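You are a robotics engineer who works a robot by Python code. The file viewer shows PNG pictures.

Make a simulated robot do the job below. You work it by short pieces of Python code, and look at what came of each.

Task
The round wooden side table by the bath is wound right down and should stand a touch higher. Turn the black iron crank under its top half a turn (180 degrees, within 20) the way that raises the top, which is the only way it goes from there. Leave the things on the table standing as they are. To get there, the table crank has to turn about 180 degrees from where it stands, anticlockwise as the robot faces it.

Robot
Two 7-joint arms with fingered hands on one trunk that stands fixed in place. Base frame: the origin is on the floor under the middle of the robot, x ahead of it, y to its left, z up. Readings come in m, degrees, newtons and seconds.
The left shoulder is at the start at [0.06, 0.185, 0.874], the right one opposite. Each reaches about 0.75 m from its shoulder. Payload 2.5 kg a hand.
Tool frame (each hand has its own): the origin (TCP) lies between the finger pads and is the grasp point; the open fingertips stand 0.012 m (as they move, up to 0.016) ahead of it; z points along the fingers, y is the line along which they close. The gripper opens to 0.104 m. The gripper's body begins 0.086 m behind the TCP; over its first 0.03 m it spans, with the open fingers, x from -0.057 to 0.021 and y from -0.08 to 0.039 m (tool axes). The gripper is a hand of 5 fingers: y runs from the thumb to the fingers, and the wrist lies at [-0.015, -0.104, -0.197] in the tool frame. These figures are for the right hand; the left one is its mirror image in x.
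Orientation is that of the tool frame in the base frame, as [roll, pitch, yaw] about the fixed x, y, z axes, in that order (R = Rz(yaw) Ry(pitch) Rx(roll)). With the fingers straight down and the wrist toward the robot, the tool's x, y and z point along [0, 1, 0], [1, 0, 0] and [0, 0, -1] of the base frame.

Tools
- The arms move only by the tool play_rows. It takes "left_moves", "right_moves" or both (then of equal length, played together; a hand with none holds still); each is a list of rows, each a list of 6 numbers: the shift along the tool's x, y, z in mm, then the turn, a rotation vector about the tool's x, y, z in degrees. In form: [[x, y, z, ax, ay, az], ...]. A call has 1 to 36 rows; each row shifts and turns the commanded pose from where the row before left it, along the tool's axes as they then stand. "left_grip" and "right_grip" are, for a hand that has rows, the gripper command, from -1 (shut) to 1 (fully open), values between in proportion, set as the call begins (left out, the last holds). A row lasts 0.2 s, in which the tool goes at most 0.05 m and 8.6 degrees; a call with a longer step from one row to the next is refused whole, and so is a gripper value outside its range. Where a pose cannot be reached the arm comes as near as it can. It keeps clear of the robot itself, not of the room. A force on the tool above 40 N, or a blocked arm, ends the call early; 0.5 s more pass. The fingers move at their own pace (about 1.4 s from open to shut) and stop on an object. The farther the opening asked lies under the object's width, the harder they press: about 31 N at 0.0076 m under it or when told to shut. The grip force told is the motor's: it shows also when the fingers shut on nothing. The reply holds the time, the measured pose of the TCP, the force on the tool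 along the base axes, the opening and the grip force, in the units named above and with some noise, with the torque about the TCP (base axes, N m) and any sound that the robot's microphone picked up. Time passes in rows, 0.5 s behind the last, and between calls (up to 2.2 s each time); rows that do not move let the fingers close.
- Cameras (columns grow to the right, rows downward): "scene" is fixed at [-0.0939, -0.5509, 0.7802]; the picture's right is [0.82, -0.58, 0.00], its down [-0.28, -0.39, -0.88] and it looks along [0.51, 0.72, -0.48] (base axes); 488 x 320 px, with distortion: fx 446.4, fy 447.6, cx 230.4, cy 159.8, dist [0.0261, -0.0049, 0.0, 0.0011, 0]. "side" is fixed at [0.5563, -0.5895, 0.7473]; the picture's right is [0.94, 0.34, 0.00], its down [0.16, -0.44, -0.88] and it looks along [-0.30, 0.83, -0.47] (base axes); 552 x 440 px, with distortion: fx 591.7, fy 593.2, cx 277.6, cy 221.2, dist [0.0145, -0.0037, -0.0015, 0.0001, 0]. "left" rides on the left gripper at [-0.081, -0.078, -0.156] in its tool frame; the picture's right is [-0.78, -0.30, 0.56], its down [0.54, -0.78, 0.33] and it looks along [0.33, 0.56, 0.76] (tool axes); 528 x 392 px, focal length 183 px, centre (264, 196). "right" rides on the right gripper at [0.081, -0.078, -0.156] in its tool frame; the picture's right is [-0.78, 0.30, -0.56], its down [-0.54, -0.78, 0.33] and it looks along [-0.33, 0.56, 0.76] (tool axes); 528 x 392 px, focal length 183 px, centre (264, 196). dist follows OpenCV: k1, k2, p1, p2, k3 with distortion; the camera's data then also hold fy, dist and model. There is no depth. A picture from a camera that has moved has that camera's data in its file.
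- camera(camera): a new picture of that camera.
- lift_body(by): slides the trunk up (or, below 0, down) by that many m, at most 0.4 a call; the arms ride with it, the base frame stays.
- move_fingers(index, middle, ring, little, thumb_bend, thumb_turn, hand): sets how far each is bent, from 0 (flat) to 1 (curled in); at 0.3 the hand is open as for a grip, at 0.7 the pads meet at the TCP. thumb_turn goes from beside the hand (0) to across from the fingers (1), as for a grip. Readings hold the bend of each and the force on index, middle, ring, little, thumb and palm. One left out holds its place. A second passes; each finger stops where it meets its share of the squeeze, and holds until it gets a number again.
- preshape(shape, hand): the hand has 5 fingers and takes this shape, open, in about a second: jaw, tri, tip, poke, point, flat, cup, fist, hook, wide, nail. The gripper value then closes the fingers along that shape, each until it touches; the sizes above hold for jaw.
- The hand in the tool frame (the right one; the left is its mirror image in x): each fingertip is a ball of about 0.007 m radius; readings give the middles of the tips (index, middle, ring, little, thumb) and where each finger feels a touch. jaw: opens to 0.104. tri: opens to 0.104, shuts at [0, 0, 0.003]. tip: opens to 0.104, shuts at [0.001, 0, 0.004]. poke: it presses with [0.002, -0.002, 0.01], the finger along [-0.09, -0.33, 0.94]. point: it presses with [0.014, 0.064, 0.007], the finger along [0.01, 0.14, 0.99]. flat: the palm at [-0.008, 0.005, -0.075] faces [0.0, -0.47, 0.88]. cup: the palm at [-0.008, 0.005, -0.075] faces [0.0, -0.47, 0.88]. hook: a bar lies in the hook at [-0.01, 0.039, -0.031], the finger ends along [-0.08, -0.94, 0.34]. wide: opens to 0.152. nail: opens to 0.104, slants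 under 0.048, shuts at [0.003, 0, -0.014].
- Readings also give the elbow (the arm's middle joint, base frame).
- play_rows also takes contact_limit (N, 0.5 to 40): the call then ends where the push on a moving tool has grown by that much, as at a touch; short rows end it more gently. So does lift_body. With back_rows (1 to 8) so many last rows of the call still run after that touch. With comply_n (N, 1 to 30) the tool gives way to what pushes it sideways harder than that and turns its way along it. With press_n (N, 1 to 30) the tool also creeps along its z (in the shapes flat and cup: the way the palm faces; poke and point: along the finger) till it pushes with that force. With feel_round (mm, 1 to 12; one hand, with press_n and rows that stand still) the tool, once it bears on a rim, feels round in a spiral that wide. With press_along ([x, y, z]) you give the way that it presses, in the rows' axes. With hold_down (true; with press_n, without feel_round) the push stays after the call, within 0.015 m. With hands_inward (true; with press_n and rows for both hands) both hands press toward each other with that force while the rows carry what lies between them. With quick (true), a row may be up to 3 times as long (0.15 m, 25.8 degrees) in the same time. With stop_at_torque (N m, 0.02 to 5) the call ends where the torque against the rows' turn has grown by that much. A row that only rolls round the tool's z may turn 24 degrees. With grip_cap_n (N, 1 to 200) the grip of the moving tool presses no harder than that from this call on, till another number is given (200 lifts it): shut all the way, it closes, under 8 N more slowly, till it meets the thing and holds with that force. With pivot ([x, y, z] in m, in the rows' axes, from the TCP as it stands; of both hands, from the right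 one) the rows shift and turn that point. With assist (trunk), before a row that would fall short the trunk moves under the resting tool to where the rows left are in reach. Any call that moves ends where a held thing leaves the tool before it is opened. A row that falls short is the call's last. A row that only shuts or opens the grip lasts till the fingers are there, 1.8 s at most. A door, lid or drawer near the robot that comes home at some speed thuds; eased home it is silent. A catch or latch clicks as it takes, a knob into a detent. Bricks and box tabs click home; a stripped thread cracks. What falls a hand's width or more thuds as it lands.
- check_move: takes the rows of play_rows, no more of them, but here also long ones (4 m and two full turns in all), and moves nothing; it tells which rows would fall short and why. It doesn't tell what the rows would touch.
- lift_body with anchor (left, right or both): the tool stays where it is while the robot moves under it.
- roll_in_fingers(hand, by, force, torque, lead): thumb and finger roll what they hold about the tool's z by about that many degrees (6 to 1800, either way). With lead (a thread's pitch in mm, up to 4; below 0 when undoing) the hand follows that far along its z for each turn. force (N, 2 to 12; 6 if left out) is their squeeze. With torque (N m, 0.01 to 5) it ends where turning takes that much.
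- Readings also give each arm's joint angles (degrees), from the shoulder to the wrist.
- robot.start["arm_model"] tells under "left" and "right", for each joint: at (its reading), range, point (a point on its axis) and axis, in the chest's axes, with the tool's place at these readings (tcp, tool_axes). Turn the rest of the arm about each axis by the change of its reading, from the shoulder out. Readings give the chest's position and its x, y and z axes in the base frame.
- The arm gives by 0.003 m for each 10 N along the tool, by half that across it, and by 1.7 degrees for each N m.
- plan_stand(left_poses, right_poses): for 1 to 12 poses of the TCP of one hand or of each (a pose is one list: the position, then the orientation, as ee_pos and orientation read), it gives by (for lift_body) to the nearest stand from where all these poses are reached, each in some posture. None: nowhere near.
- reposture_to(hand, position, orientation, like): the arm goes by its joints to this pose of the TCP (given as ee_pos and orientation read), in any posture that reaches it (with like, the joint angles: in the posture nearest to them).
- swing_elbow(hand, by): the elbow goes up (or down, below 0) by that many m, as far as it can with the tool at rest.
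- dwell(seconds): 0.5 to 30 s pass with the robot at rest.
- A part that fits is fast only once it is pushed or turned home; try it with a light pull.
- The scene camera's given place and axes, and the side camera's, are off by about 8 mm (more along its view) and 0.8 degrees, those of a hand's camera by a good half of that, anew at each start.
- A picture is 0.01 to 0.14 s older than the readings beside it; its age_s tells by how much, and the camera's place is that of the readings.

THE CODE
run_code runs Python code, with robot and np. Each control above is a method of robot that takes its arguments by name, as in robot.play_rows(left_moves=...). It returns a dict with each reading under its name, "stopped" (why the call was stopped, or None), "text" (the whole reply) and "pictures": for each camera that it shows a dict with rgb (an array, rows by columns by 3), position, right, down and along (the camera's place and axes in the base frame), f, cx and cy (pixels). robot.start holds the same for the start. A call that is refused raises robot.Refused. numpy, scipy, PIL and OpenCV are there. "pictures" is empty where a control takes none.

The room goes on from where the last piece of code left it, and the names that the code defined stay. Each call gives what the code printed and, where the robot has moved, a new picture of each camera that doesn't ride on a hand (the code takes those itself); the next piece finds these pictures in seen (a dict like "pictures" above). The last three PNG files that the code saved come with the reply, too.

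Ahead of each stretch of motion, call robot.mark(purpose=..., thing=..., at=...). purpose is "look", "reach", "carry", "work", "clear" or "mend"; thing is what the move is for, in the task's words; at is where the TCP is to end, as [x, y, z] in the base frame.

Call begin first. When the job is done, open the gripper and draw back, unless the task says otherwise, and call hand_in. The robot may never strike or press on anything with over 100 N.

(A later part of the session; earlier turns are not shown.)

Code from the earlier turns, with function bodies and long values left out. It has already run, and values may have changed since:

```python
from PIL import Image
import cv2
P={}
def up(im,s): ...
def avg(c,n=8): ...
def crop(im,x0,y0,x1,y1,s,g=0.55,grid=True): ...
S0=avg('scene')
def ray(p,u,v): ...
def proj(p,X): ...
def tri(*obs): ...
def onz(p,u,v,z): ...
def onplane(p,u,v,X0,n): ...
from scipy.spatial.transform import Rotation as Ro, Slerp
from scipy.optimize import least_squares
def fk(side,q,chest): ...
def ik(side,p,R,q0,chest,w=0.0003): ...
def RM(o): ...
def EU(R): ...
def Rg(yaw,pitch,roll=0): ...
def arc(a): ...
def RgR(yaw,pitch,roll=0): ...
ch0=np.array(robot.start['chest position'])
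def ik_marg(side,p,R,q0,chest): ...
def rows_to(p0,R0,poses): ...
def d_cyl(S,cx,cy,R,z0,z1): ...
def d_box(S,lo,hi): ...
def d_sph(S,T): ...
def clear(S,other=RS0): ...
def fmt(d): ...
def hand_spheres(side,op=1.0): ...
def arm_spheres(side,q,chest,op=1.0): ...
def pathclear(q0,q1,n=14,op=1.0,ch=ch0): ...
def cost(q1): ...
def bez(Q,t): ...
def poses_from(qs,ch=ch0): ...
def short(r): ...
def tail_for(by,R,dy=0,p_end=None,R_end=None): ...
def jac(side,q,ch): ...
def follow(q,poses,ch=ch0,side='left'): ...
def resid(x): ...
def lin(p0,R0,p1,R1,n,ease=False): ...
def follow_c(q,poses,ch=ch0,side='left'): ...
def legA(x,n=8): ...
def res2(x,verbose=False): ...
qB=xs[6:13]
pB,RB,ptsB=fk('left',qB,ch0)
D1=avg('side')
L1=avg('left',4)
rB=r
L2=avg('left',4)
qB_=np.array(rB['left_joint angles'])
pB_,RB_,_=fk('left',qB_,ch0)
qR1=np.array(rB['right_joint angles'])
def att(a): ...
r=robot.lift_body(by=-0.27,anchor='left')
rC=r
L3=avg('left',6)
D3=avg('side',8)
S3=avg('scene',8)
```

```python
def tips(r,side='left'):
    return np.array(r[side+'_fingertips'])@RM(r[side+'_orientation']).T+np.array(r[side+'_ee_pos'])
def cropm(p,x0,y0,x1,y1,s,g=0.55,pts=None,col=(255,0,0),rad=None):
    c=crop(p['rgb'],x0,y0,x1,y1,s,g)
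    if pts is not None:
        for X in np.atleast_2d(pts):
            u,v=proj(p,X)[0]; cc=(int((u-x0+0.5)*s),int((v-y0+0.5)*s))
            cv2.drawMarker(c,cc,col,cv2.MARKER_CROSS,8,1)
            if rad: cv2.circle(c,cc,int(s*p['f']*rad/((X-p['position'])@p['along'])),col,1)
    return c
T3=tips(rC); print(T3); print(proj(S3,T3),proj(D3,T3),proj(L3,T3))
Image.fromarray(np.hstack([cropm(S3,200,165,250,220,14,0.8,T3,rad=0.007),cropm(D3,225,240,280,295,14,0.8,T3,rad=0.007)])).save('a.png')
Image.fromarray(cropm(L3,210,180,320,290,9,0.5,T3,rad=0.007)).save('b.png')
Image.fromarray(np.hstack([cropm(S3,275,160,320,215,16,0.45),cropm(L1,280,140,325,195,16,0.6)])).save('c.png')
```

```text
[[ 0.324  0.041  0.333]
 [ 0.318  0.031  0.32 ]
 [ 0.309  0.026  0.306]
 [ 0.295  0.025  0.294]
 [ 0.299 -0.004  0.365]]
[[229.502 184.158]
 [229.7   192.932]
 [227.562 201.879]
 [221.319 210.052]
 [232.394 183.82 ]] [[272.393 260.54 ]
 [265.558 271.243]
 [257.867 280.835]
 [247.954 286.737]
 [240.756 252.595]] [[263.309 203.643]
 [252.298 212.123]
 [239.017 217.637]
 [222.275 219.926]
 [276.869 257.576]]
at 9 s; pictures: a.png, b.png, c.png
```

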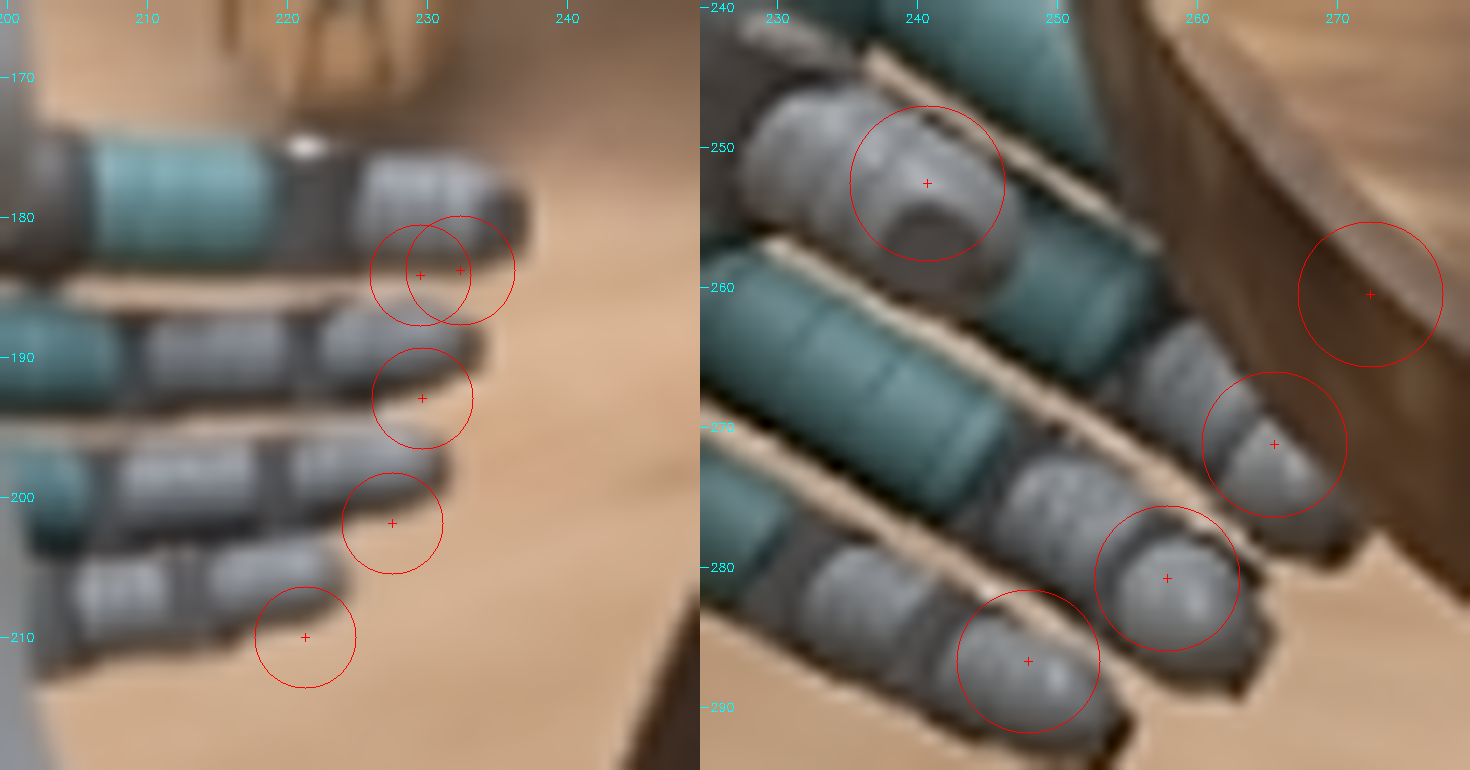

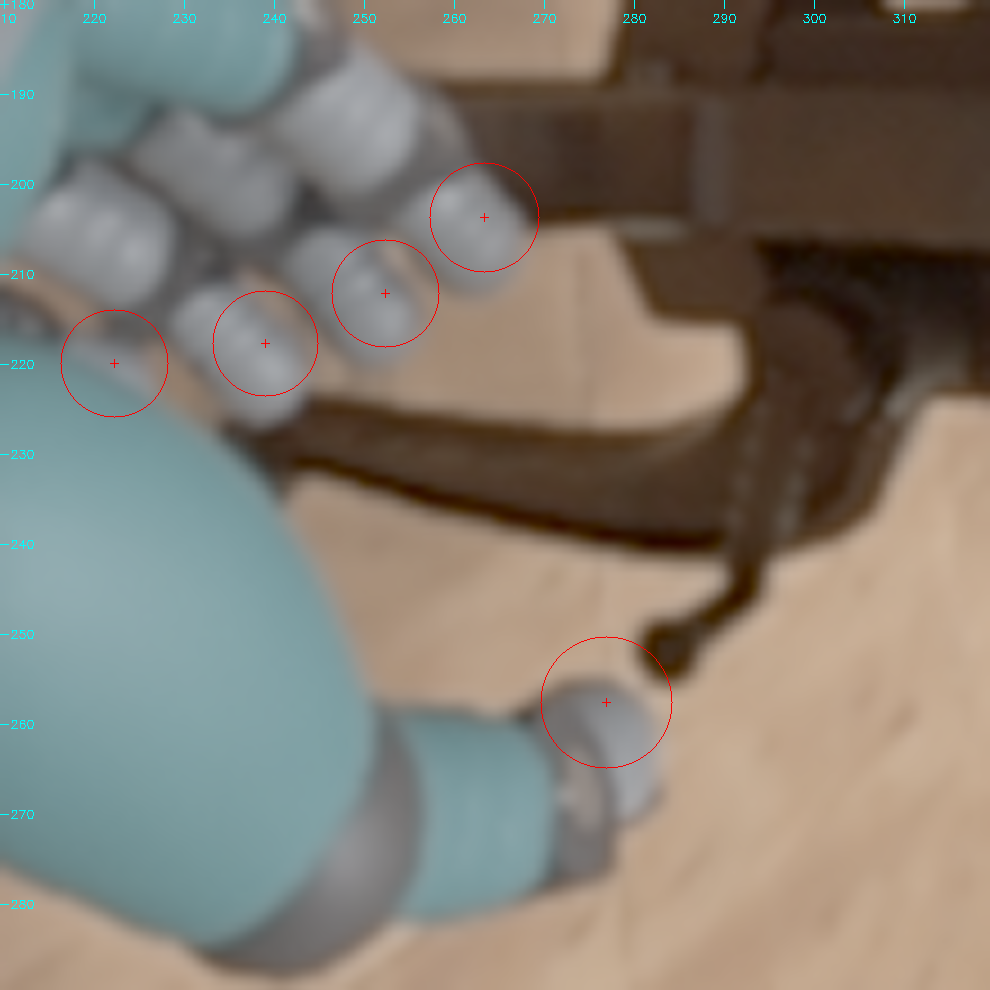

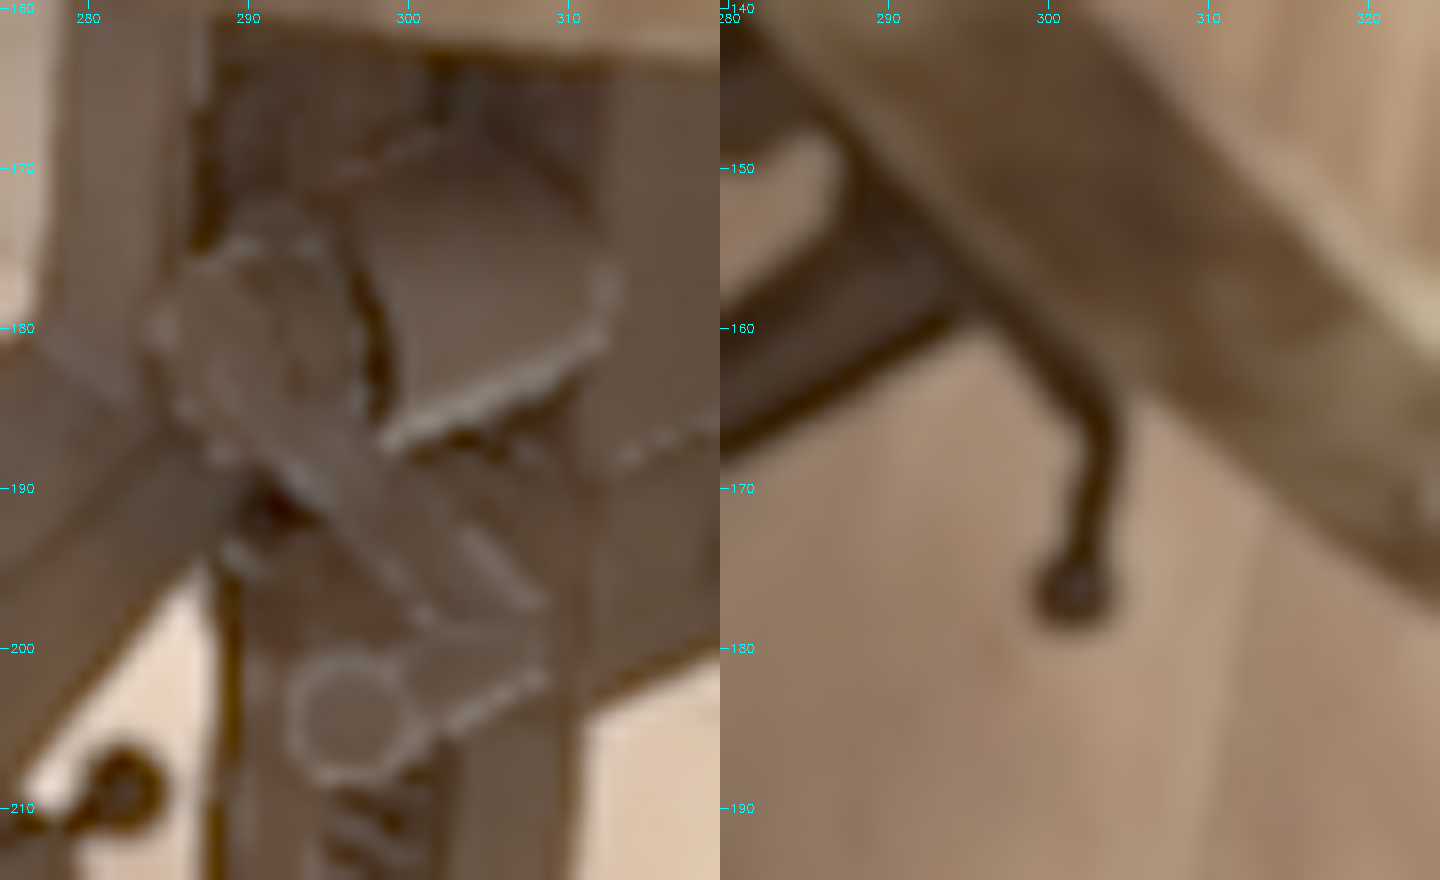

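```python
L0=P['left'];R0p=P['right']
cand=[('S',S3,231.3,133.7),('S',S3,280,151.2),('S',S3,344,156.5),('D',D3,293,285),('D',D3,394.3,322.7),('D',D3,520,329),
('L3',L3,377.5,110),('L3',L3,370,246),('L3',L3,374,337),('L1',L1,226,7),('L1',L1,264,100),('L1',L1,324,170),('L0',L0,293,195),('L0',L0,348,139),('R0',R0p,50,179),
('S',S3,180.5,285.5),('S0',S0,180.5,285.5),('D',D3,143,342.5),('L0',L0,414,288),('L1',L1,244.5,292)]
tiles=[]
for n,p,u,v in cand:
    x0=int(round(u))-9;y0=max(0,int(round(v))-9)
    c=crop(p['rgb'],x0,y0,x0+19,y0+19,14,0.8,False)
    cv2.drawMarker(c,(int((u-x0+.5)*14),int((v-y0+.5)*14)),(255,0,0),cv2.MARKER_CROSS,8,1)
    cv2.putText(c,f'{n} {u},{v}',(4,14),0,0.5,(0,255,255),1); tiles.append(c)
    print(n,u,v,onz(p,u,v,0.432))
Image.fromarray(np.vstack([np.hstack(tiles[i:i+5]) for i in range(0,20,5)])).save('a.png')
```

```text
S 231.3 133.7 [0.335 0.05  0.432]
S 280 151.2 [ 0.362 -0.054  0.432]
S 344 156.5 [ 0.435 -0.129  0.432]
D 293 285 [ 0.413 -0.145  0.432]
D 394.3 322.7 [ 0.514 -0.17   0.432]
D 520 329 [ 0.615 -0.143  0.432]
L3 377.5 110 [0.403 0.13  0.432]
L3 370 246 [ 0.366 -0.005  0.432]
L3 374 337 [ 0.397 -0.139  0.432]
L1 226 7 [0.424 0.191 0.432]
L1 264 100 [0.348 0.115 0.432]
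L1 324 170 [0.318 0.013 0.432]
L0 293 195 [0.317 0.024 0.432]
L0 348 139 [ 0.344 -0.077  0.432]
R0 50 179 [ 0.346 -0.072  0.432]
S 180.5 285.5 [ 0.069 -0.228  0.432]
S0 180.5 285.5 [ 0.069 -0.228  0.432]
D 143 342.5 [ 0.324 -0.266  0.432]
L0 414 288 [ 0.169 -0.037  0.432]
L1 244.5 292 [0.169 0.075 0.432]
at 9 s; pictures: a.png
```

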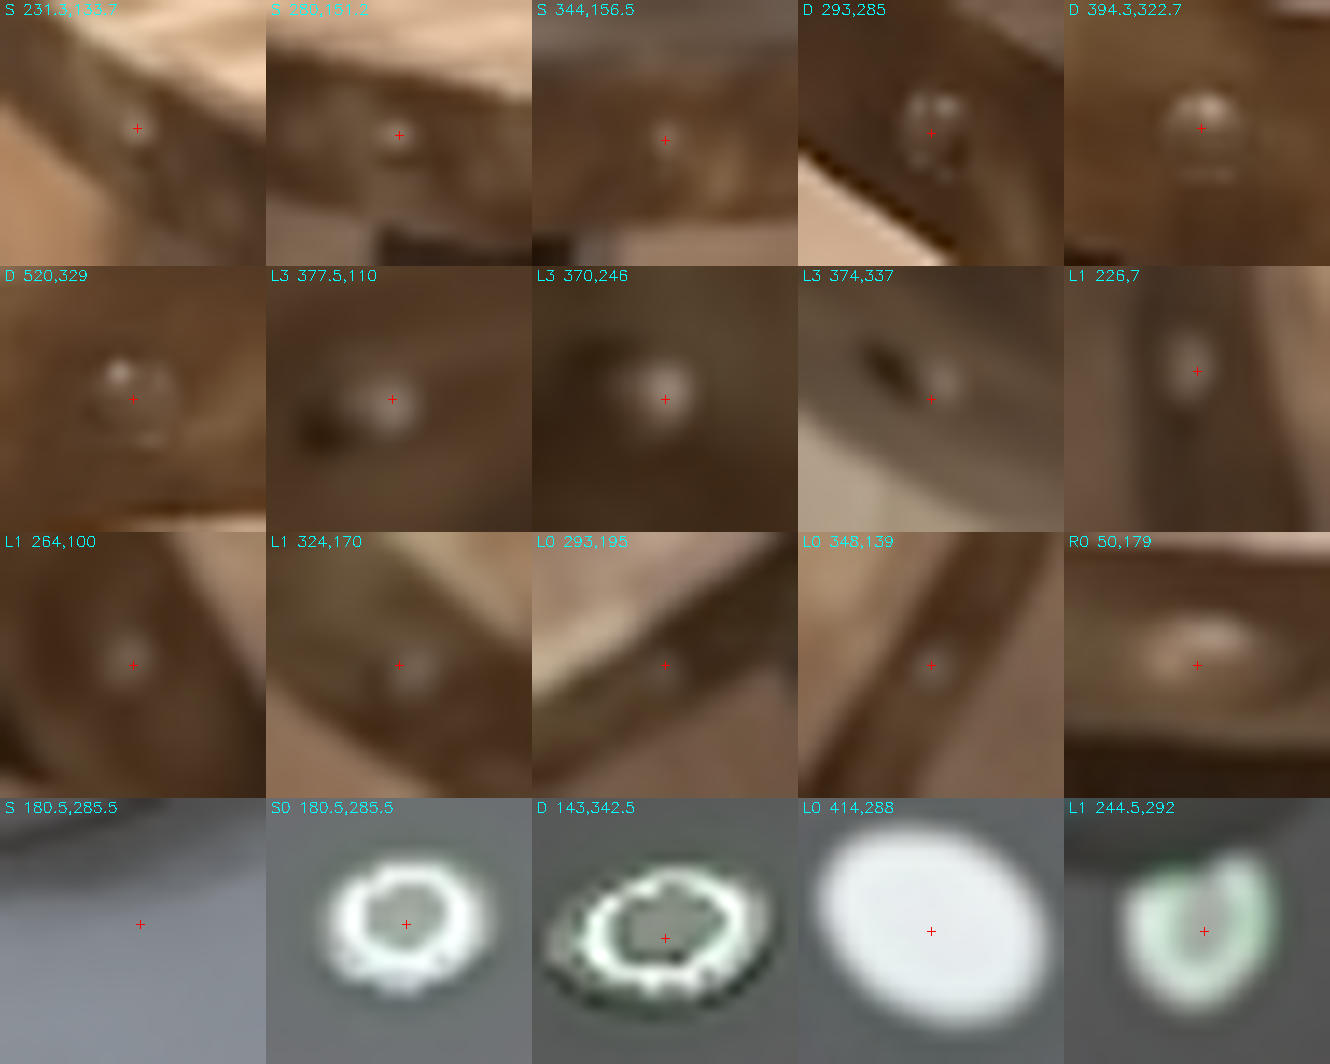

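```python
def corr(p,d):
    A=np.stack([p['right'],p['down'],p['along']],1); U,_,Vt=np.linalg.svd(A); A=U@Vt
    B=A@Ro.from_rotvec(d[3:6],degrees=True).as_matrix()
    q=dict(p); q['position']=p['position']+A@d[:3]/1000; q['right'],q['down'],q['along']=B.T; return q
views={'S':(S3,0),'D':(D3,1),'L0':(L0,2),'L1':(L1,2),'L2':(L2,2),'L3':(L3,2),'R0':(R0p,3)}
known=[('S',T3[4],232.9,179.6,0.7),('S',T3[1],230.3,189.0,0.7),('S',T3[2],228.1,197.9,0.7),('S',T3[3],221.0,205.7,0.7),
('D',T3[4],241.6,255.2,1),('D',T3[1],266.5,274.3,1),('D',T3[2],259.2,283.5,1),('D',T3[3],249.6,289.3,1),
('L3',T3[0],261.8,206,1.5),('L3',T3[1],251.2,214.4,1.5),('L3',T3[2],238.2,220.8,1.5),('L3',T3[4],276,262.8,1.5)]
riv=[('S',180,231.2,134.2),('S',210,279.8,151.7),('S',240,344,157),('D',240,293.2,285.4),('D',270,394.4,323.4),('D',300,520.1,329.2),
('L3',150,376.4,110.2),('L3',180,368.7,245.4),('L3',210,373.6,335.6),('L1',120,225.2,7.2),('L1',150,263.2,100),('L1',180,324.4,170.8),('L0',180,292.8,195.4),('L0',210,348,139.2),('R0',210,50,178.5)]
free={'green':[('S',180.5,285.1),('D',143.3,341.8),('L0',414.1,287.6),('L1',244.3,291.6)],
'ball':[('S',296.5,204.3),('D',313.7,343.3),('L1',301.5,176.6),('L2',283.9,252),('L3',283.9,251.9)],
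'elb':[('S',305.8,199.3),('D',337,348.3),('L1',303.3,166),('L3',293,244.5)],
'hub':[('S',289.2,181.7),('L3',299,219.5)],
'cball':[('S',282.2,208.9),('D',362.8,357)]}
def BA():
    names=list(free)
    x0=np.r_[np.zeros(24),515,22,197,435,0,np.concatenate([tri(*[(views[v][0],a,b) for v,a,b in free[n]])[0]*1000 for n in names])]
    def f(x):
        cams={k:corr(p,x[6*i:6*i+6]) for k,(p,i) in views.items()}; r=[]
        for i,(sp,sa) in enumerate([(6,0.6),(6,0.6),(3.5,0.35),(3.5,0.35)]): r+=list(x[6*i:6*i+3]/sp)+list(x[6*i+3:6*i+6]/sa)
        for v,X,a,b,sg in known: r+=list((proj(cams[v],X)[0]-[a,b])/sg)
        cx,cy,R_,z,th=x[24:29]
        for v,an,a,b in riv:
            t=np.radians(an+th); r+=list((proj(cams[v],np.array([cx+R_*np.cos(t),cy+R_*np.sin(t),z])/1000)[0]-[a,b])/0.7)
        for j,n in enumerate(names):
            for v,a,b in free[n]: r+=list((proj(cams[v],x[29+3*j:32+3*j]/1000)[0]-[a,b])/(0.5 if n=='ball' else 0.8))
        return np.array(r)
    s=least_squares(f,x0); x=s.x
    sd=np.sqrt(np.diag(np.linalg.inv(s.jac.T@s.jac)))
    print('cost',s.cost,len(s.fun),'max res',np.abs(s.fun).max().round(1),np.abs(s.fun).argmax()); print(x[:24].reshape(4,6).round(2)); print('table',x[24:29].round(1),sd[24:29].round(1))
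    for j,n in enumerate(names): print(n,x[29+3*j:32+3*j].round(1),sd[29+3*j:32+3*j].round(1))
    return x,{n:x[29+3*j:32+3*j]/1000 for j,n in enumerate(names)},s
xb,G,sba=BA(); print(sba.fun.round(1))
```

```text
cost 11.740829520899265 112 max res 1.4 15
[[ 0.02  2.84 -4.39 -0.31 -0.01 -0.06]
 [-0.01 -4.54  4.01 -0.09 -0.14  0.27]
 [ 1.17 -1.32  0.23  0.49 -0.22 -0.22]
 [-0.57  4.04 -0.3  -0.07 -0.02 -0.08]]
table [511.6  21.  197.1 439.8   0. ] [1.1 0.8 1.  0.7 0.3]
green [162.3 -43.5 222. ] [1.  1.1 1.4]
ball [409.2 -58.2 298.4] [0.8 0.7 0.7]
elb [437.  -56.4 298.1] [1.1 1.  1. ]
hub [435.6  -7.4 314.4] [2.2 1.2 1.6]
cball [453.9  26.9 221.1] [1.3 2.6 2.4]
[ 0.   0.5 -0.7 -0.5 -0.  -0.1 -0.  -0.8  0.7 -0.1 -0.2  0.5  0.3 -0.4  0.1  1.4 -0.6 -0.6 -0.2  1.2 -0.1 -0.2 -0.  -0.2 -0.7  0.1 -0.8 -0.2 -0.7 -0.3  0.6
  0.2  0.6  0.4  0.7 -0.2  0.3  0.2 -0.   0.3  0.8  0.3  0.5  0.3  0.3 -0.4  0.1 -1.3  0.4  0.3  0.1  0.2  0.2 -0.2 -0.2 -0.6  0.5  0.2 -0.4  0.  -0.5  0.9
  0.1  0.3  0.6 -0.1 -0.5 -0.1 -0.6 -0.7  0.4 -0.9  0.4  0.6  0.4  0.7 -0.   0.1  0.2 -0.  -0.5  0.2 -0.6  0.4  0.4 -0.2 -0.1  0.3 -0.3  0.1  0.  -0.7 -0.3
 -0.   0.6 -0.1  0.9  0.1  0.  -0.6 -0.3 -0.2 -0.7  0.3  0.1 -0.4 -0.4  0.1 -0.  -0.  -0.   0. ]
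at 9 s; pictures: none, as the robot has not moved
```

```python
Sc=corr(S3,xb[0:6]);Dc=corr(D3,xb[6:12]);L3c=corr(L3,xb[12:18])
ey=np.array([0,1.,0]);ex=np.array([1.,0,0])
print('leg edges y', onplane(L3c,300,188.5,[0.44,0,0],ex),onplane(L3c,300,205.5,[0.44,0,0],ex))
prof=np.array([onplane(Sc,*uv,[0,0.034,0],ey) for uv in [(278.3,160),(278,170),(277,180),(268,186),(258,193),(251,204),(245,220),(241,240)]]); print(prof)
print('leg from side',np.array([onplane(Dc,*uv,[0,0.009,0],ey) for uv in [(339,317.5),(330,318.5),(320,322),(312,327.5),(304,336),(297,349),(293,365)]]))
print('rim under/top',onplane(L3c,354.5,215,[0.316,0,0],ex),onplane(L3c,386.5,215,[0.316,0,0],ex))
```

```text
leg edges y [0.44  0.045 0.318] [0.44  0.016 0.316]
[[0.441 0.034 0.342]
 [0.441 0.034 0.319]
 [0.44  0.034 0.295]
 [0.416 0.034 0.289]
 [0.391 0.034 0.282]
 [0.373 0.034 0.262]
 [0.359 0.034 0.228]
 [0.349 0.034 0.181]]
leg from side [[0.423 0.009 0.291]
 [0.411 0.009 0.287]
 [0.398 0.009 0.278]
 [0.388 0.009 0.266]
 [0.377 0.009 0.249]
 [0.368 0.009 0.225]
 [0.362 0.009 0.196]]
rim under/top [0.316 0.043 0.43 ] [0.316 0.045 0.45 ]
at 9 s; pictures: none, as the robot has not moved
```

```python
prof=np.array([onplane(Sc,*uv,[0,0.047,0],ey) for uv in [(278.3,160),(278,170),(277,180),(268,186),(258,193),(251,204),(245,220),(241,240)]]); print(prof[:,[0,2]].T)
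prof2=np.array([onplane(Dc,*uv,[0,0.018,0],ey) for uv in [(339,317.5),(330,318.5),(320,322),(312,327.5),(304,336),(297,349),(293,365)]]);print(prof2[:,[0,2]].T)
poly=np.array([(0.448,0.43),(0.448,0.289),(0.42,0.284),(0.40,0.275),(0.385,0.258),(0.372,0.235),(0.362,0.20),(0.357,0.15),(0.357,0.0),(0.55,0.0),(0.55,0.43)],np.float32)
def d_leg(S):
    d2=np.array([-cv2.pointPolygonTest(poly*1000,(float(s[0]*1000),float(s[2]*1000)),True)/1000 for s in S])
    dy=np.abs(S[:,1]-0.032)-0.016
    return np.hypot(np.maximum(d2,0),np.maximum(dy,0))+np.minimum(np.maximum(d2,dy),0)-S[:,3]
ch1=np.array(rC['chest position']); RS1=arm_spheres('right',np.array(rC['right_joint angles']),ch1)
def clear(S,other=RS1):
    return dict(top=d_cyl(S,0.512,0.021,0.198,0.428,0.452).min(),base=d_cyl(S,0,0,0.25,0,0.225).min(),
      estop=d_cyl(S,0.163,0.043,0.025,0.2,0.238).min(),torso=d_box(S[:-4],(-0.1,-0.12,0.41),(0.105,0.12,0.7)).min(),
      leg=d_leg(S).min(),other=d_sph(S,other).min())
hubc=np.array([0.4092,-0.0085,0.3144]); ball0=G['ball'].copy()
rad=np.linalg.norm((ball0-hubc)[1:]); a0=np.degrees(np.arctan2((ball0-hubc)[2],-(ball0-hubc)[1])); print(rad,a0)
C=hubc
bt=np.array([0.002,0,-0.003])   # where the ball is to lie in the tool frame
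def tcp(a,R): return arc(a)-R@bt
def ik_j1(p,R,j1,q0,ch):
    def f(q):
        a,b,_=fk('left',q,ch); return np.r_[(a-p)*100,10*Ro.from_matrix(b@R.T).as_rotvec(),0.1*(q[0]-j1)]
    return least_squares(f,q0).x
for at_ in [(-18,0,20),(-18,0,28),(-15,0,25),(-20,-3,30)]:
    R=Rg(*at_); print(at_,robot.plan_stand(left_poses=[list(tcp(a,R))+list(EU(R)) for a in (a0,20,50,90,130,a0+180)])['by'])
    q=ik_j1(tcp(a0,R)-[0.045,0,0],R,8,np.array([5,-5,-60,80,100,80,10.]),ch1)
    for a,q in zip([None]+list(range(0,181,30)),[q]+list(follow(q,[(tcp(a0+d,R),R) for d in range(0,181,30)],ch1))):
        print('  ',a,q.round(0),fk('left',q,ch1)[2][3],fmt(clear(arm_spheres('left',q,ch1,0.25))))
```

```text
[[0.452 0.453 0.452 0.428 0.401 0.384 0.369 0.359]
 [0.333 0.309 0.284 0.278 0.271 0.25  0.216 0.167]]
[[0.421 0.409 0.396 0.385 0.375 0.365 0.36 ]
 [0.284 0.28  0.271 0.259 0.242 0.217 0.187]]
0.05221020867541179 -17.81454970043012
(-18, 0, 20) 0.0
   None [  8.  -2. -80.  87. 109.  97.  17.] [0.1   0.155 0.338] top=0.097 base=0.025 estop=0.052 torso=0.029 leg=0.043 other=0.110
   0 [ 13.  -3. -76.  83. 114.  92.  17.] [0.124 0.15  0.344] top=0.055 base=0.045 estop=0.053 torso=0.027 leg=0.019 other=0.097
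   30 [ 14.  -3. -75.  89. 114.  94.  12.] [0.127 0.15  0.344] top=0.051 base=0.068 estop=0.064 torso=0.027 leg=0.029 other=0.096
   60 [ 14.  -1. -74.  96. 114.  96.   6.] [0.129 0.161 0.344] top=0.041 base=0.069 estop=0.072 torso=0.025 leg=0.034 other=0.111
   90 [ 14.   3. -73. 104. 115.  97.   3.] [0.129 0.182 0.343] top=0.024 base=0.068 estop=0.080 torso=0.025 leg=0.025 other=0.136
   120 [ 13.   9. -72. 110. 116.  96.   2.] [0.126 0.207 0.343] top=0.022 base=0.068 estop=0.087 torso=0.024 leg=0.017 other=0.161
   150 [ 12.  14. -71. 111. 117.  94.   5.] [0.12  0.232 0.345] top=0.034 base=0.070 estop=0.087 torso=0.030 leg=0.017 other=0.181
   180 [ 11.  17. -71. 109. 117.  92.  10.] [0.114 0.247 0.346] top=0.041 base=0.070 estop=0.074 torso=0.036 leg=-0.001 other=0.192
(-18, 0, 28) 0.0
   None [  8.  -1. -79.  91. 114.  96.  21.] [0.1   0.159 0.338] top=0.088 base=0.027 estop=0.058 torso=0.027 leg=0.044 other=0.112
   0 [ 13.  -2. -75.  87. 118.  91.  21.] [0.124 0.154 0.343] top=0.045 base=0.050 estop=0.059 torso=0.029 leg=0.018 other=0.098
   30 [ 14.  -3. -74.  92. 119.  94.  15.] [0.127 0.153 0.344] top=0.043 base=0.069 estop=0.069 torso=0.025 leg=0.031 other=0.099
   60 [ 14.  -1. -73. 100. 119.  96.  10.] [0.13  0.163 0.344] top=0.034 base=0.069 estop=0.077 torso=0.023 leg=0.035 other=0.115
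   90 [ 14.   4. -72. 107. 120.  97.   7.] [0.13  0.183 0.343] top=0.018 base=0.068 estop=0.085 torso=0.023 leg=0.025 other=0.140
   120 [ 13.   9. -71. 113. 122.  96.   6.] [0.127 0.208 0.343] top=0.015 base=0.068 estop=0.095 torso=0.021 leg=0.017 other=0.165
   150 [ 12.  14. -70. 115. 122.  94.   9.] [0.12  0.234 0.345] top=0.028 base=0.071 estop=0.095 torso=0.025 leg=0.017 other=0.185
   180 [ 10.  18. -70. 113. 123.  91.  14.] [0.113 0.249 0.347] top=0.038 base=0.074 estop=0.085 torso=0.030 leg=-0.000 other=0.195
(-15, 0, 25) 0.0
   None [  8.  -4. -79.  87. 112.  99.  20.] [0.1   0.146 0.339] top=0.094 base=0.026 estop=0.057 torso=0.026 leg=0.045 other=0.108
   0 [ 13.  -5. -75.  82. 116.  94.  20.] [0.124 0.14  0.345] top=0.051 base=0.050 estop=0.058 torso=0.023 leg=0.020 other=0.089
   30 [ 14.  -5. -74.  88. 116.  96.  15.] [0.127 0.14  0.346] top=0.049 base=0.071 estop=0.068 torso=0.023 leg=0.033 other=0.089
   60 [ 14.  -3. -73.  96. 116.  98.   9.] [0.13  0.151 0.345] top=0.037 base=0.070 estop=0.076 torso=0.023 leg=0.037 other=0.105
   90 [ 14.   1. -72. 103. 117.  99.   6.] [0.13  0.171 0.343] top=0.020 base=0.068 estop=0.081 torso=0.023 leg=0.025 other=0.130
   120 [ 13.   6. -71. 109. 118.  98.   5.] [0.127 0.196 0.342] top=0.018 base=0.067 estop=0.088 torso=0.023 leg=0.018 other=0.155
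   150 [ 12.  12. -70. 111. 119.  97.   8.] [0.121 0.221 0.343] top=0.030 base=0.068 estop=0.088 torso=0.026 leg=0.018 other=0.175
   180 [ 10.  15. -70. 109. 119.  94.  13.] [0.114 0.236 0.344] top=0.039 base=0.070 estop=0.079 torso=0.034 leg=-0.001 other=0.185
(-20, -3, 30) 0.0
   None [  8.   1. -80.  92. 113.  93.  25.] [0.1   0.169 0.337] top=0.091 base=0.023 estop=0.054 torso=0.029 leg=0.041 other=0.116
   0 [ 13.  -0. -76.  88. 117.  89.  25.] [0.124 0.164 0.342] top=0.049 base=0.047 estop=0.056 torso=0.030 leg=0.015 other=0.105
   30 [ 13.  -0. -75.  93. 118.  91.  19.] [0.127 0.163 0.343] top=0.044 base=0.068 estop=0.066 torso=0.027 leg=0.029 other=0.105
   60 [ 14.   2. -74. 101. 119.  93.  14.] [0.129 0.174 0.343] top=0.037 base=0.068 estop=0.076 torso=0.025 leg=0.033 other=0.121
   90 [ 14.   6. -73. 108. 120.  94.  11.] [0.129 0.194 0.343] top=0.021 base=0.068 estop=0.086 torso=0.023 leg=0.024 other=0.145
   120 [ 13.  11. -72. 113. 121.  93.  11.] [0.126 0.22  0.344] top=0.019 base=0.069 estop=0.094 torso=0.023 leg=0.016 other=0.170
   150 [ 12.  17. -71. 115. 122.  91.  14.] [0.119 0.245 0.347] top=0.031 base=0.074 estop=0.095 torso=0.026 leg=0.016 other=0.190
   180 [ 10.  20. -71. 113. 122.  88.  19.] [0.113 0.26  0.35 ] top=0.043 base=0.071 estop=0.082 torso=0.033 leg=-0.002 other=0.201
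at 9 s; pictures: scene, side
```

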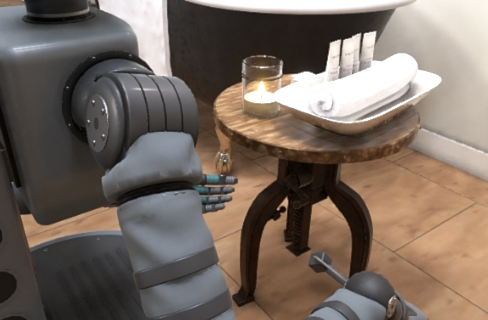

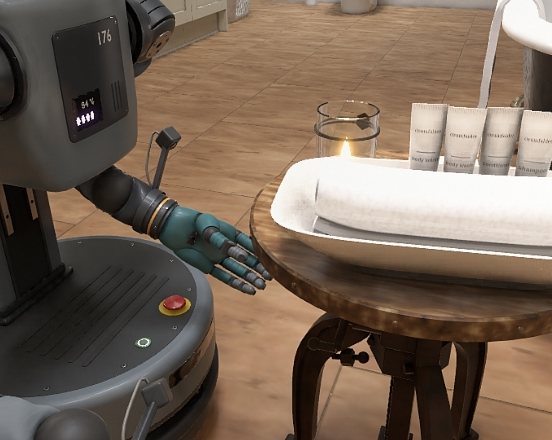

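```python
def att(d): return Rg(-18,0,24-18*d/180)
qC=np.array(rC['left_joint angles'])
Rp=att(0); pp=tcp(a0,Rp)-[0.04,0,0]
for j1 in (0,5,10):
    qP=ik_j1(pp,Rp,j1,np.array([5,-5,-60,80,100,80,10.]),ch1); print(qP.round(0))
    for t in np.linspace(0,1,9):
        q=qC+(qP-qC)*t; print('  ',round(t,2),fk('left',q,ch1)[0],fmt(clear(arm_spheres('left',q,ch1,0.45))))
```

```text
[  0.  -4. -70.  89. 103.  87.  16.]
   0.0 [0.306 0.017 0.347] top=0.057 base=0.050 estop=0.061 torso=-0.033 leg=0.083 other=0.195
   0.12 [0.312 0.001 0.332] top=0.070 base=0.036 estop=0.053 torso=-0.022 leg=0.069 other=0.176
   0.25 [ 0.319 -0.013  0.319] top=0.081 base=0.027 estop=0.050 torso=-0.012 leg=0.059 other=0.160
   0.38 [ 0.326 -0.027  0.309] top=0.088 base=0.021 estop=0.051 torso=-0.002 leg=0.052 other=0.146
   0.5 [ 0.334 -0.038  0.301] top=0.095 base=0.018 estop=0.056 torso=0.009 leg=0.047 other=0.135
   0.62 [ 0.342 -0.047  0.296] top=0.092 base=0.016 estop=0.065 torso=0.018 leg=0.043 other=0.127
   0.75 [ 0.351 -0.053  0.294] top=0.089 base=0.020 estop=0.075 torso=0.025 leg=0.038 other=0.119
   0.88 [ 0.362 -0.057  0.296] top=0.088 base=0.024 estop=0.067 torso=0.028 leg=0.036 other=0.114
   1.0 [ 0.372 -0.058  0.3  ] top=0.088 base=0.028 estop=0.058 torso=0.029 leg=0.033 other=0.108
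[  5.  -3. -75.  89. 108.  93.  17.]
   0.0 [0.306 0.017 0.347] top=0.057 base=0.050 estop=0.061 torso=-0.033 leg=0.083 other=0.195
   0.12 [ 0.312 -0.001  0.332] top=0.070 base=0.036 estop=0.054 torso=-0.023 leg=0.070 other=0.174
   0.25 [ 0.318 -0.018  0.319] top=0.080 base=0.026 estop=0.052 torso=-0.014 leg=0.061 other=0.156
   0.38 [ 0.325 -0.033  0.309] top=0.088 base=0.021 estop=0.054 torso=-0.005 leg=0.055 other=0.140
   0.5 [ 0.332 -0.045  0.301] top=0.095 base=0.018 estop=0.060 torso=0.006 leg=0.051 other=0.128
   0.62 [ 0.34  -0.054  0.296] top=0.092 base=0.016 estop=0.068 torso=0.016 leg=0.047 other=0.120
   0.75 [ 0.35  -0.059  0.294] top=0.090 base=0.019 estop=0.075 torso=0.025 leg=0.042 other=0.114
   0.88 [ 0.36  -0.06   0.295] top=0.089 base=0.024 estop=0.064 torso=0.028 leg=0.038 other=0.111
   1.0 [ 0.372 -0.058  0.3  ] top=0.088 base=0.028 estop=0.055 torso=0.029 leg=0.033 other=0.108
[ 10.  -2. -81.  89. 114.  98.  19.]
   0.0 [0.306 0.017 0.347] top=0.057 base=0.050 estop=0.061 torso=-0.033 leg=0.083 other=0.195
   0.12 [ 0.312 -0.004  0.333] top=0.069 base=0.036 estop=0.055 torso=-0.025 leg=0.070 other=0.172
   0.25 [ 0.318 -0.024  0.32 ] top=0.079 base=0.026 estop=0.054 torso=-0.016 leg=0.064 other=0.151
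   0.38 [ 0.324 -0.04   0.31 ] top=0.088 base=0.021 estop=0.058 torso=-0.008 leg=0.059 other=0.134
   0.5 [ 0.33  -0.053  0.302] top=0.095 base=0.017 estop=0.064 torso=0.002 leg=0.055 other=0.120
   0.62 [ 0.338 -0.062  0.296] top=0.092 base=0.016 estop=0.072 torso=0.013 leg=0.052 other=0.112
   0.75 [ 0.347 -0.065  0.294] top=0.090 base=0.018 estop=0.073 torso=0.023 leg=0.047 other=0.108
   0.88 [ 0.359 -0.064  0.295] top=0.089 base=0.024 estop=0.062 torso=0.028 leg=0.041 other=0.107
   1.0 [ 0.372 -0.058  0.3  ] top=0.088 base=0.028 estop=0.055 torso=0.027 leg=0.033 other=0.108
at 9 s; pictures: none, as the robot has not moved
```

```python
pp=tcp(a0,Rp)+[-0.04,0,0.01]
qP=ik_j1(pp,Rp,5,np.array([5,-5,-60,80,100,80,10.]),ch1); print(qP.round(0))
print(min(clear(arm_spheres('left',qC+(qP-qC)*t,ch1,0.45))['base'] for t in np.linspace(0,1,12)))
robot.mark(purpose='reach',thing='table crank',at=[float(v) for v in tcp(a0,Rp)])
r=robot.reposture_to(hand='left',position=[float(v) for v in pp],orientation=[float(v) for v in EU(Rp)],like=[float(v) for v in qP])
print(r['text']); rP=r
L4=avg('left',8); D4=avg('side',6); S4=avg('scene',6)
L4c=corr(L4,xb[12:18]);D4c=corr(D4,xb[6:12]);S4c=corr(S4,xb[0:6])
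T4=tips(rP); KP=np.array([G['ball'],G['elb'],G['hub']])
print(proj(L4c,KP))
Image.fromarray(cropm(L4c,220,150,350,280,8,0.45,KP)).save('a.png')
Image.fromarray(cropm(D4c,200,290,380,400,7,0.6,np.r_[T4,KP[:1]],rad=0.007)).save('b.png')
Image.fromarray(cropm(S4c,220,150,330,250,9,0.55,np.r_[T4,KP[:1]],rad=0.007)).save('c.png')
```

```text
[  5.  -3. -75.  91. 108.  93.  15.]
0.02313928911046375
time_s: 11.0
left_ee_pos: [0.3726, -0.0592, 0.3115]
left_orientation: [-90.5, 66.2, -108.6]
left_force: [-0.6, -0.1, 0.1]
left_ft_torque: [0.01, -0.01, 0.02]
left_grip_width: 0.046
left_gripper_force: 0.1
left_shape: jaw
left_bend: [0.52, 0.52, 0.52, 0.52, 0.53, 1.0]
left_finger forces: [0.0, 0.0, 0.0, 0.0, 0.0, 0.0]
left_fingertips: [[-0.0064, 0.031, 0.0042], [0.0104, 0.0296, 0.0039], [0.0271, 0.0306, -0.0006], [0.042, 0.0328, -0.0127], [-0.0006, -0.03, 0.003]]
left_joint angles: [1.5, -3.6, -71.8, 91.6, 104.5, 89.7, 13.7]
left_elbow: [0.0715, 0.152, 0.3365]
right_ee_pos: [0.3843, -0.3094, 0.1647]
right_orientation: [-179.9, -0.1, 90.0]
right_force: [0.0, 0.7, -0.6]
right_ft_torque: [0.03, -0.01, -0.01]
right_grip_width: 0.1036
right_gripper_force: 0.2
right_shape: jaw
right_bend: [0.3, 0.3, 0.3, 0.3, 0.3, 0.97]
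right_finger forces: [0.0, 0.0, 0.0, 0.0, 0.0, 0.1]
right_fingertips: [[0.0057, 0.0585, 0.0031], [-0.0106, 0.0594, 0.0039], [-0.0281, 0.0591, -0.0001], [-0.0431, 0.057, -0.0192], [0.0003, -0.059, 0.0021]]
right_joint angles: [-14.1, 41.1, -3.0, 103.9, 29.7, -48.6, 15.1]
right_elbow: [0.0289, -0.3635, 0.4016]
trunk travel left (down, up): [-0.159, 0.691]
chest position: [0.0004, -0.0009, 0.6037]
chest axes: [[1.0, 0.0, -0.0016], [0.0, 1.0, 0.0019], [0.0016, -0.0019, 1.0]]
[[273.001 228.771]
 [283.022 225.152]
 [287.943 187.296]]
at 11 s; pictures: scene, side, a.png, b.png, c.png
```

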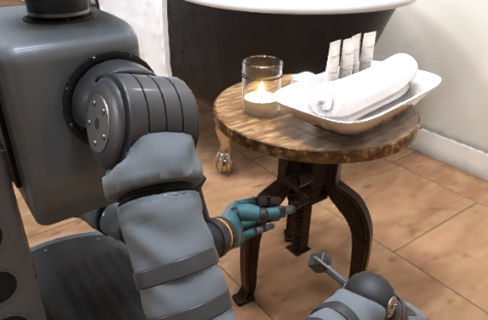

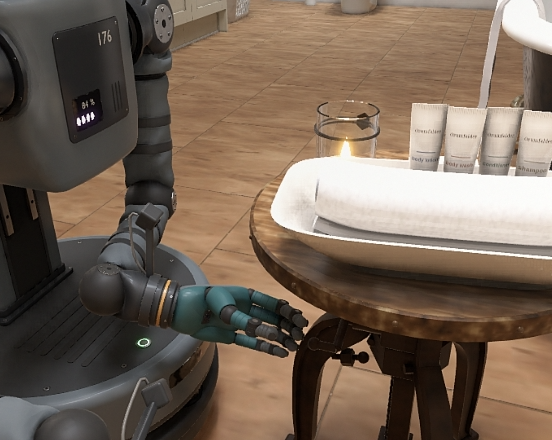

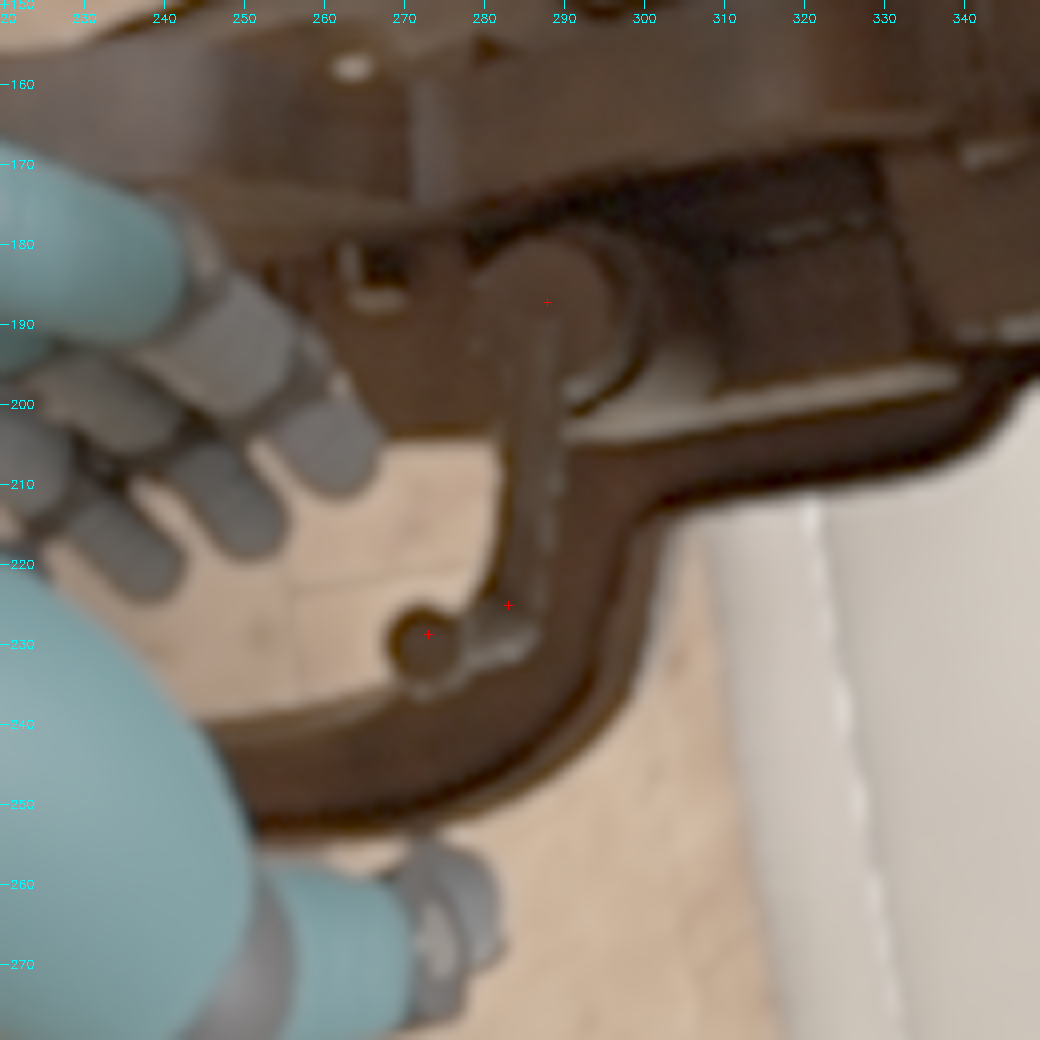

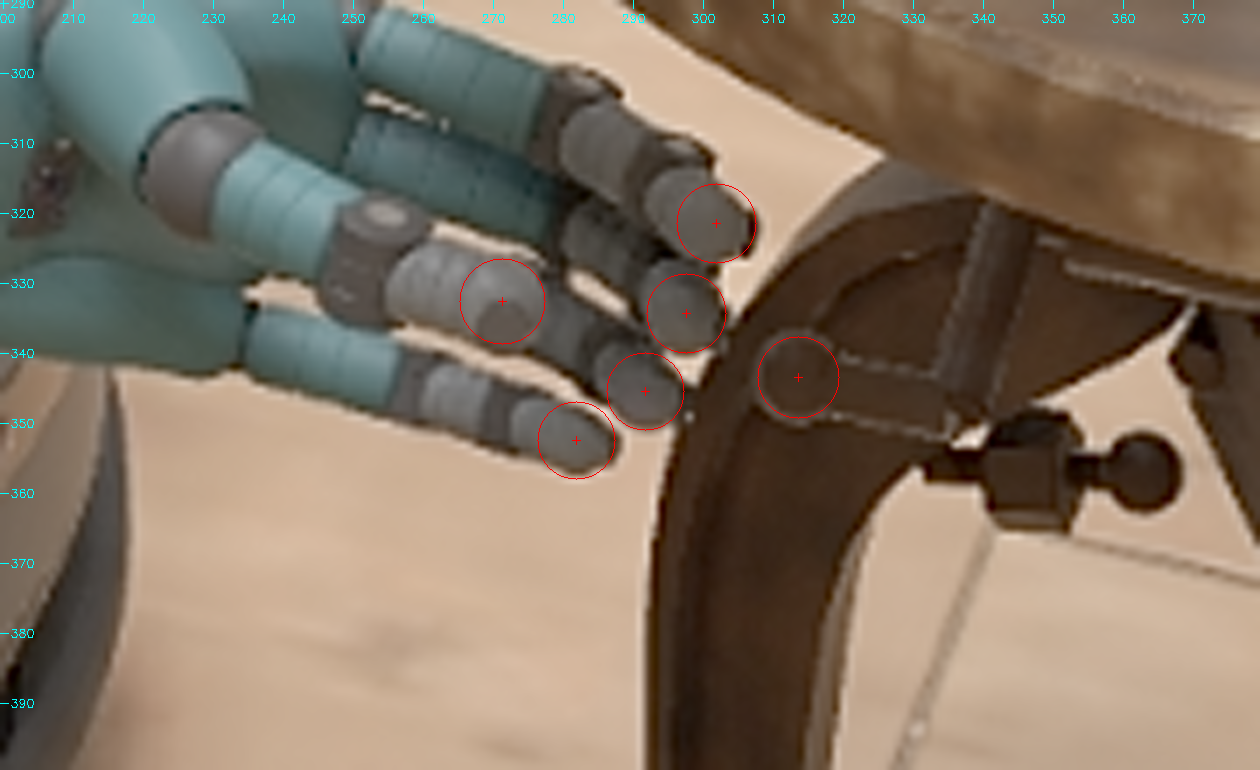

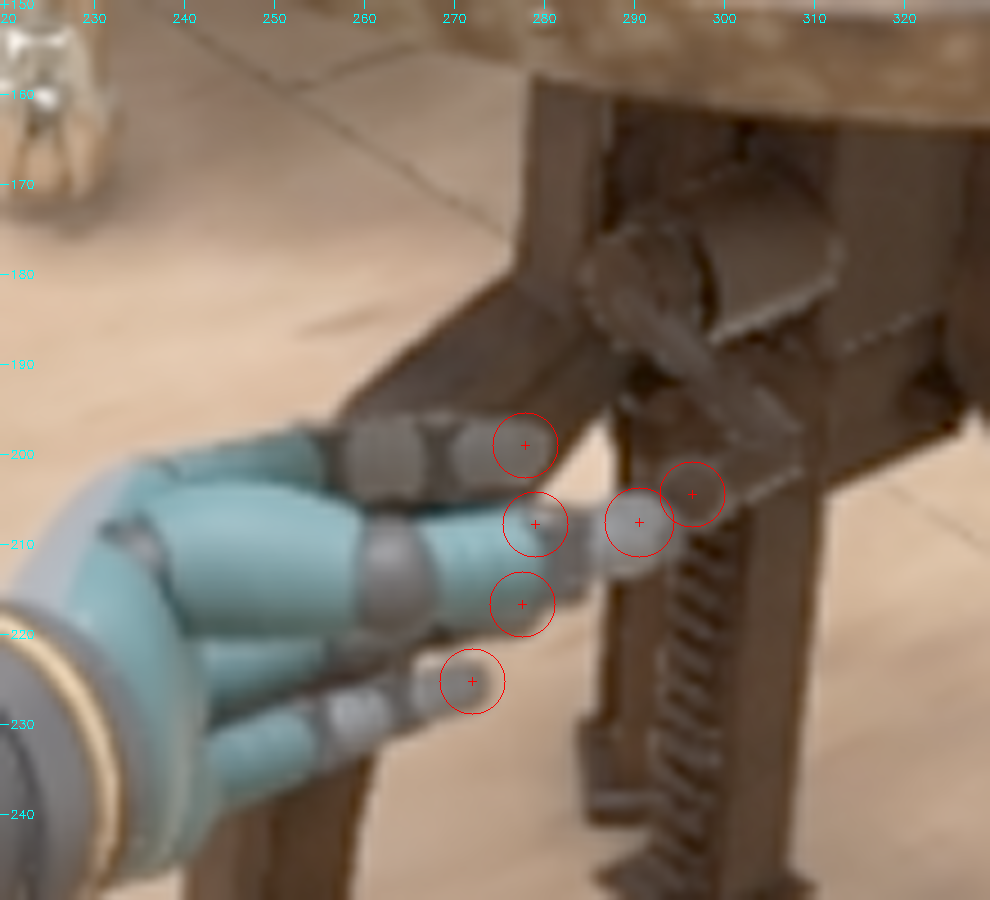

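```python
views['L4']=(L4,2)
free['ball'].append(('L4',272.4,230.4)); free['elb'].append(('L4',282.8,227.6)); free['hub'].append(('L4',287.3,188.5))
known+= [('D',T4[0],301.6,321.6,1),('D',T4[1],297.5,334.5,1),('D',T4[3],282.2,352.2,1),('S',T4[0],277.6,199.2,0.7),('S',T4[3],271.6,225,0.7)]
xb,G,sba=BA()
Sc=corr(S3,xb[0:6]);Dc=corr(D3,xb[6:12]);L4c=corr(L4,xb[12:18])
def yaw_of(p,a,b,z):
    A=onz(p,*a,z);B=onz(p,*b,z); return round(float(np.degrees(np.arctan2(*(B-A)[[1,0]]))),1)
print('edges',yaw_of(Sc,(311,205),(327,197),0.247),yaw_of(Dc,(383,372.5),(412,380),0.247),yaw_of(Dc,(352,327.5),(380,333),0.30),yaw_of(Sc,(298.5,187.3),(312.5,180.7),0.30),yaw_of(Dc,(385,347.3),(413,353),0.28),yaw_of(Dc,(318,348.7),(334,352),0.295))
v=(G['elb']-G['hub'])[1:]; print(np.linalg.norm(v),np.degrees(np.arctan2(v[1],-v[0])),G['elb']-G['ball'])
```

```text
cost 17.89793805867918 128 max res 1.5 117
[[-1.51  2.2  -6.41 -0.35  0.12  0.06]
 [-1.18 -4.46  1.92 -0.08 -0.03  0.41]
 [ 1.27 -2.27 -0.2   0.35 -0.25 -0.09]
 [-0.45  4.1  -0.15 -0.07 -0.01 -0.08]]
table [512.5  20.3 197.6 439.9  -0.2] [0.9 0.8 0.8 0.7 0.2]
green [161.7 -43.2 221.8] [0.9 1.1 1.4]
ball [409.3 -58.9 297.8] [0.7 0.5 0.6]
elb [437.1 -57.9 297.7] [0.9 0.8 0.8]
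hub [436.5  -8.  313.4] [2.  0.9 1.3]
cball [454.2  26.3 220.7] [1.2 2.5 2.3]
edges 2.0 -2.4 1.1 2.6 1.0 1.4
0.05226166854651464 -17.43195909964254 [ 0.028  0.001 -0.   ]
at 11 s; pictures: none, as the robot has not moved
```

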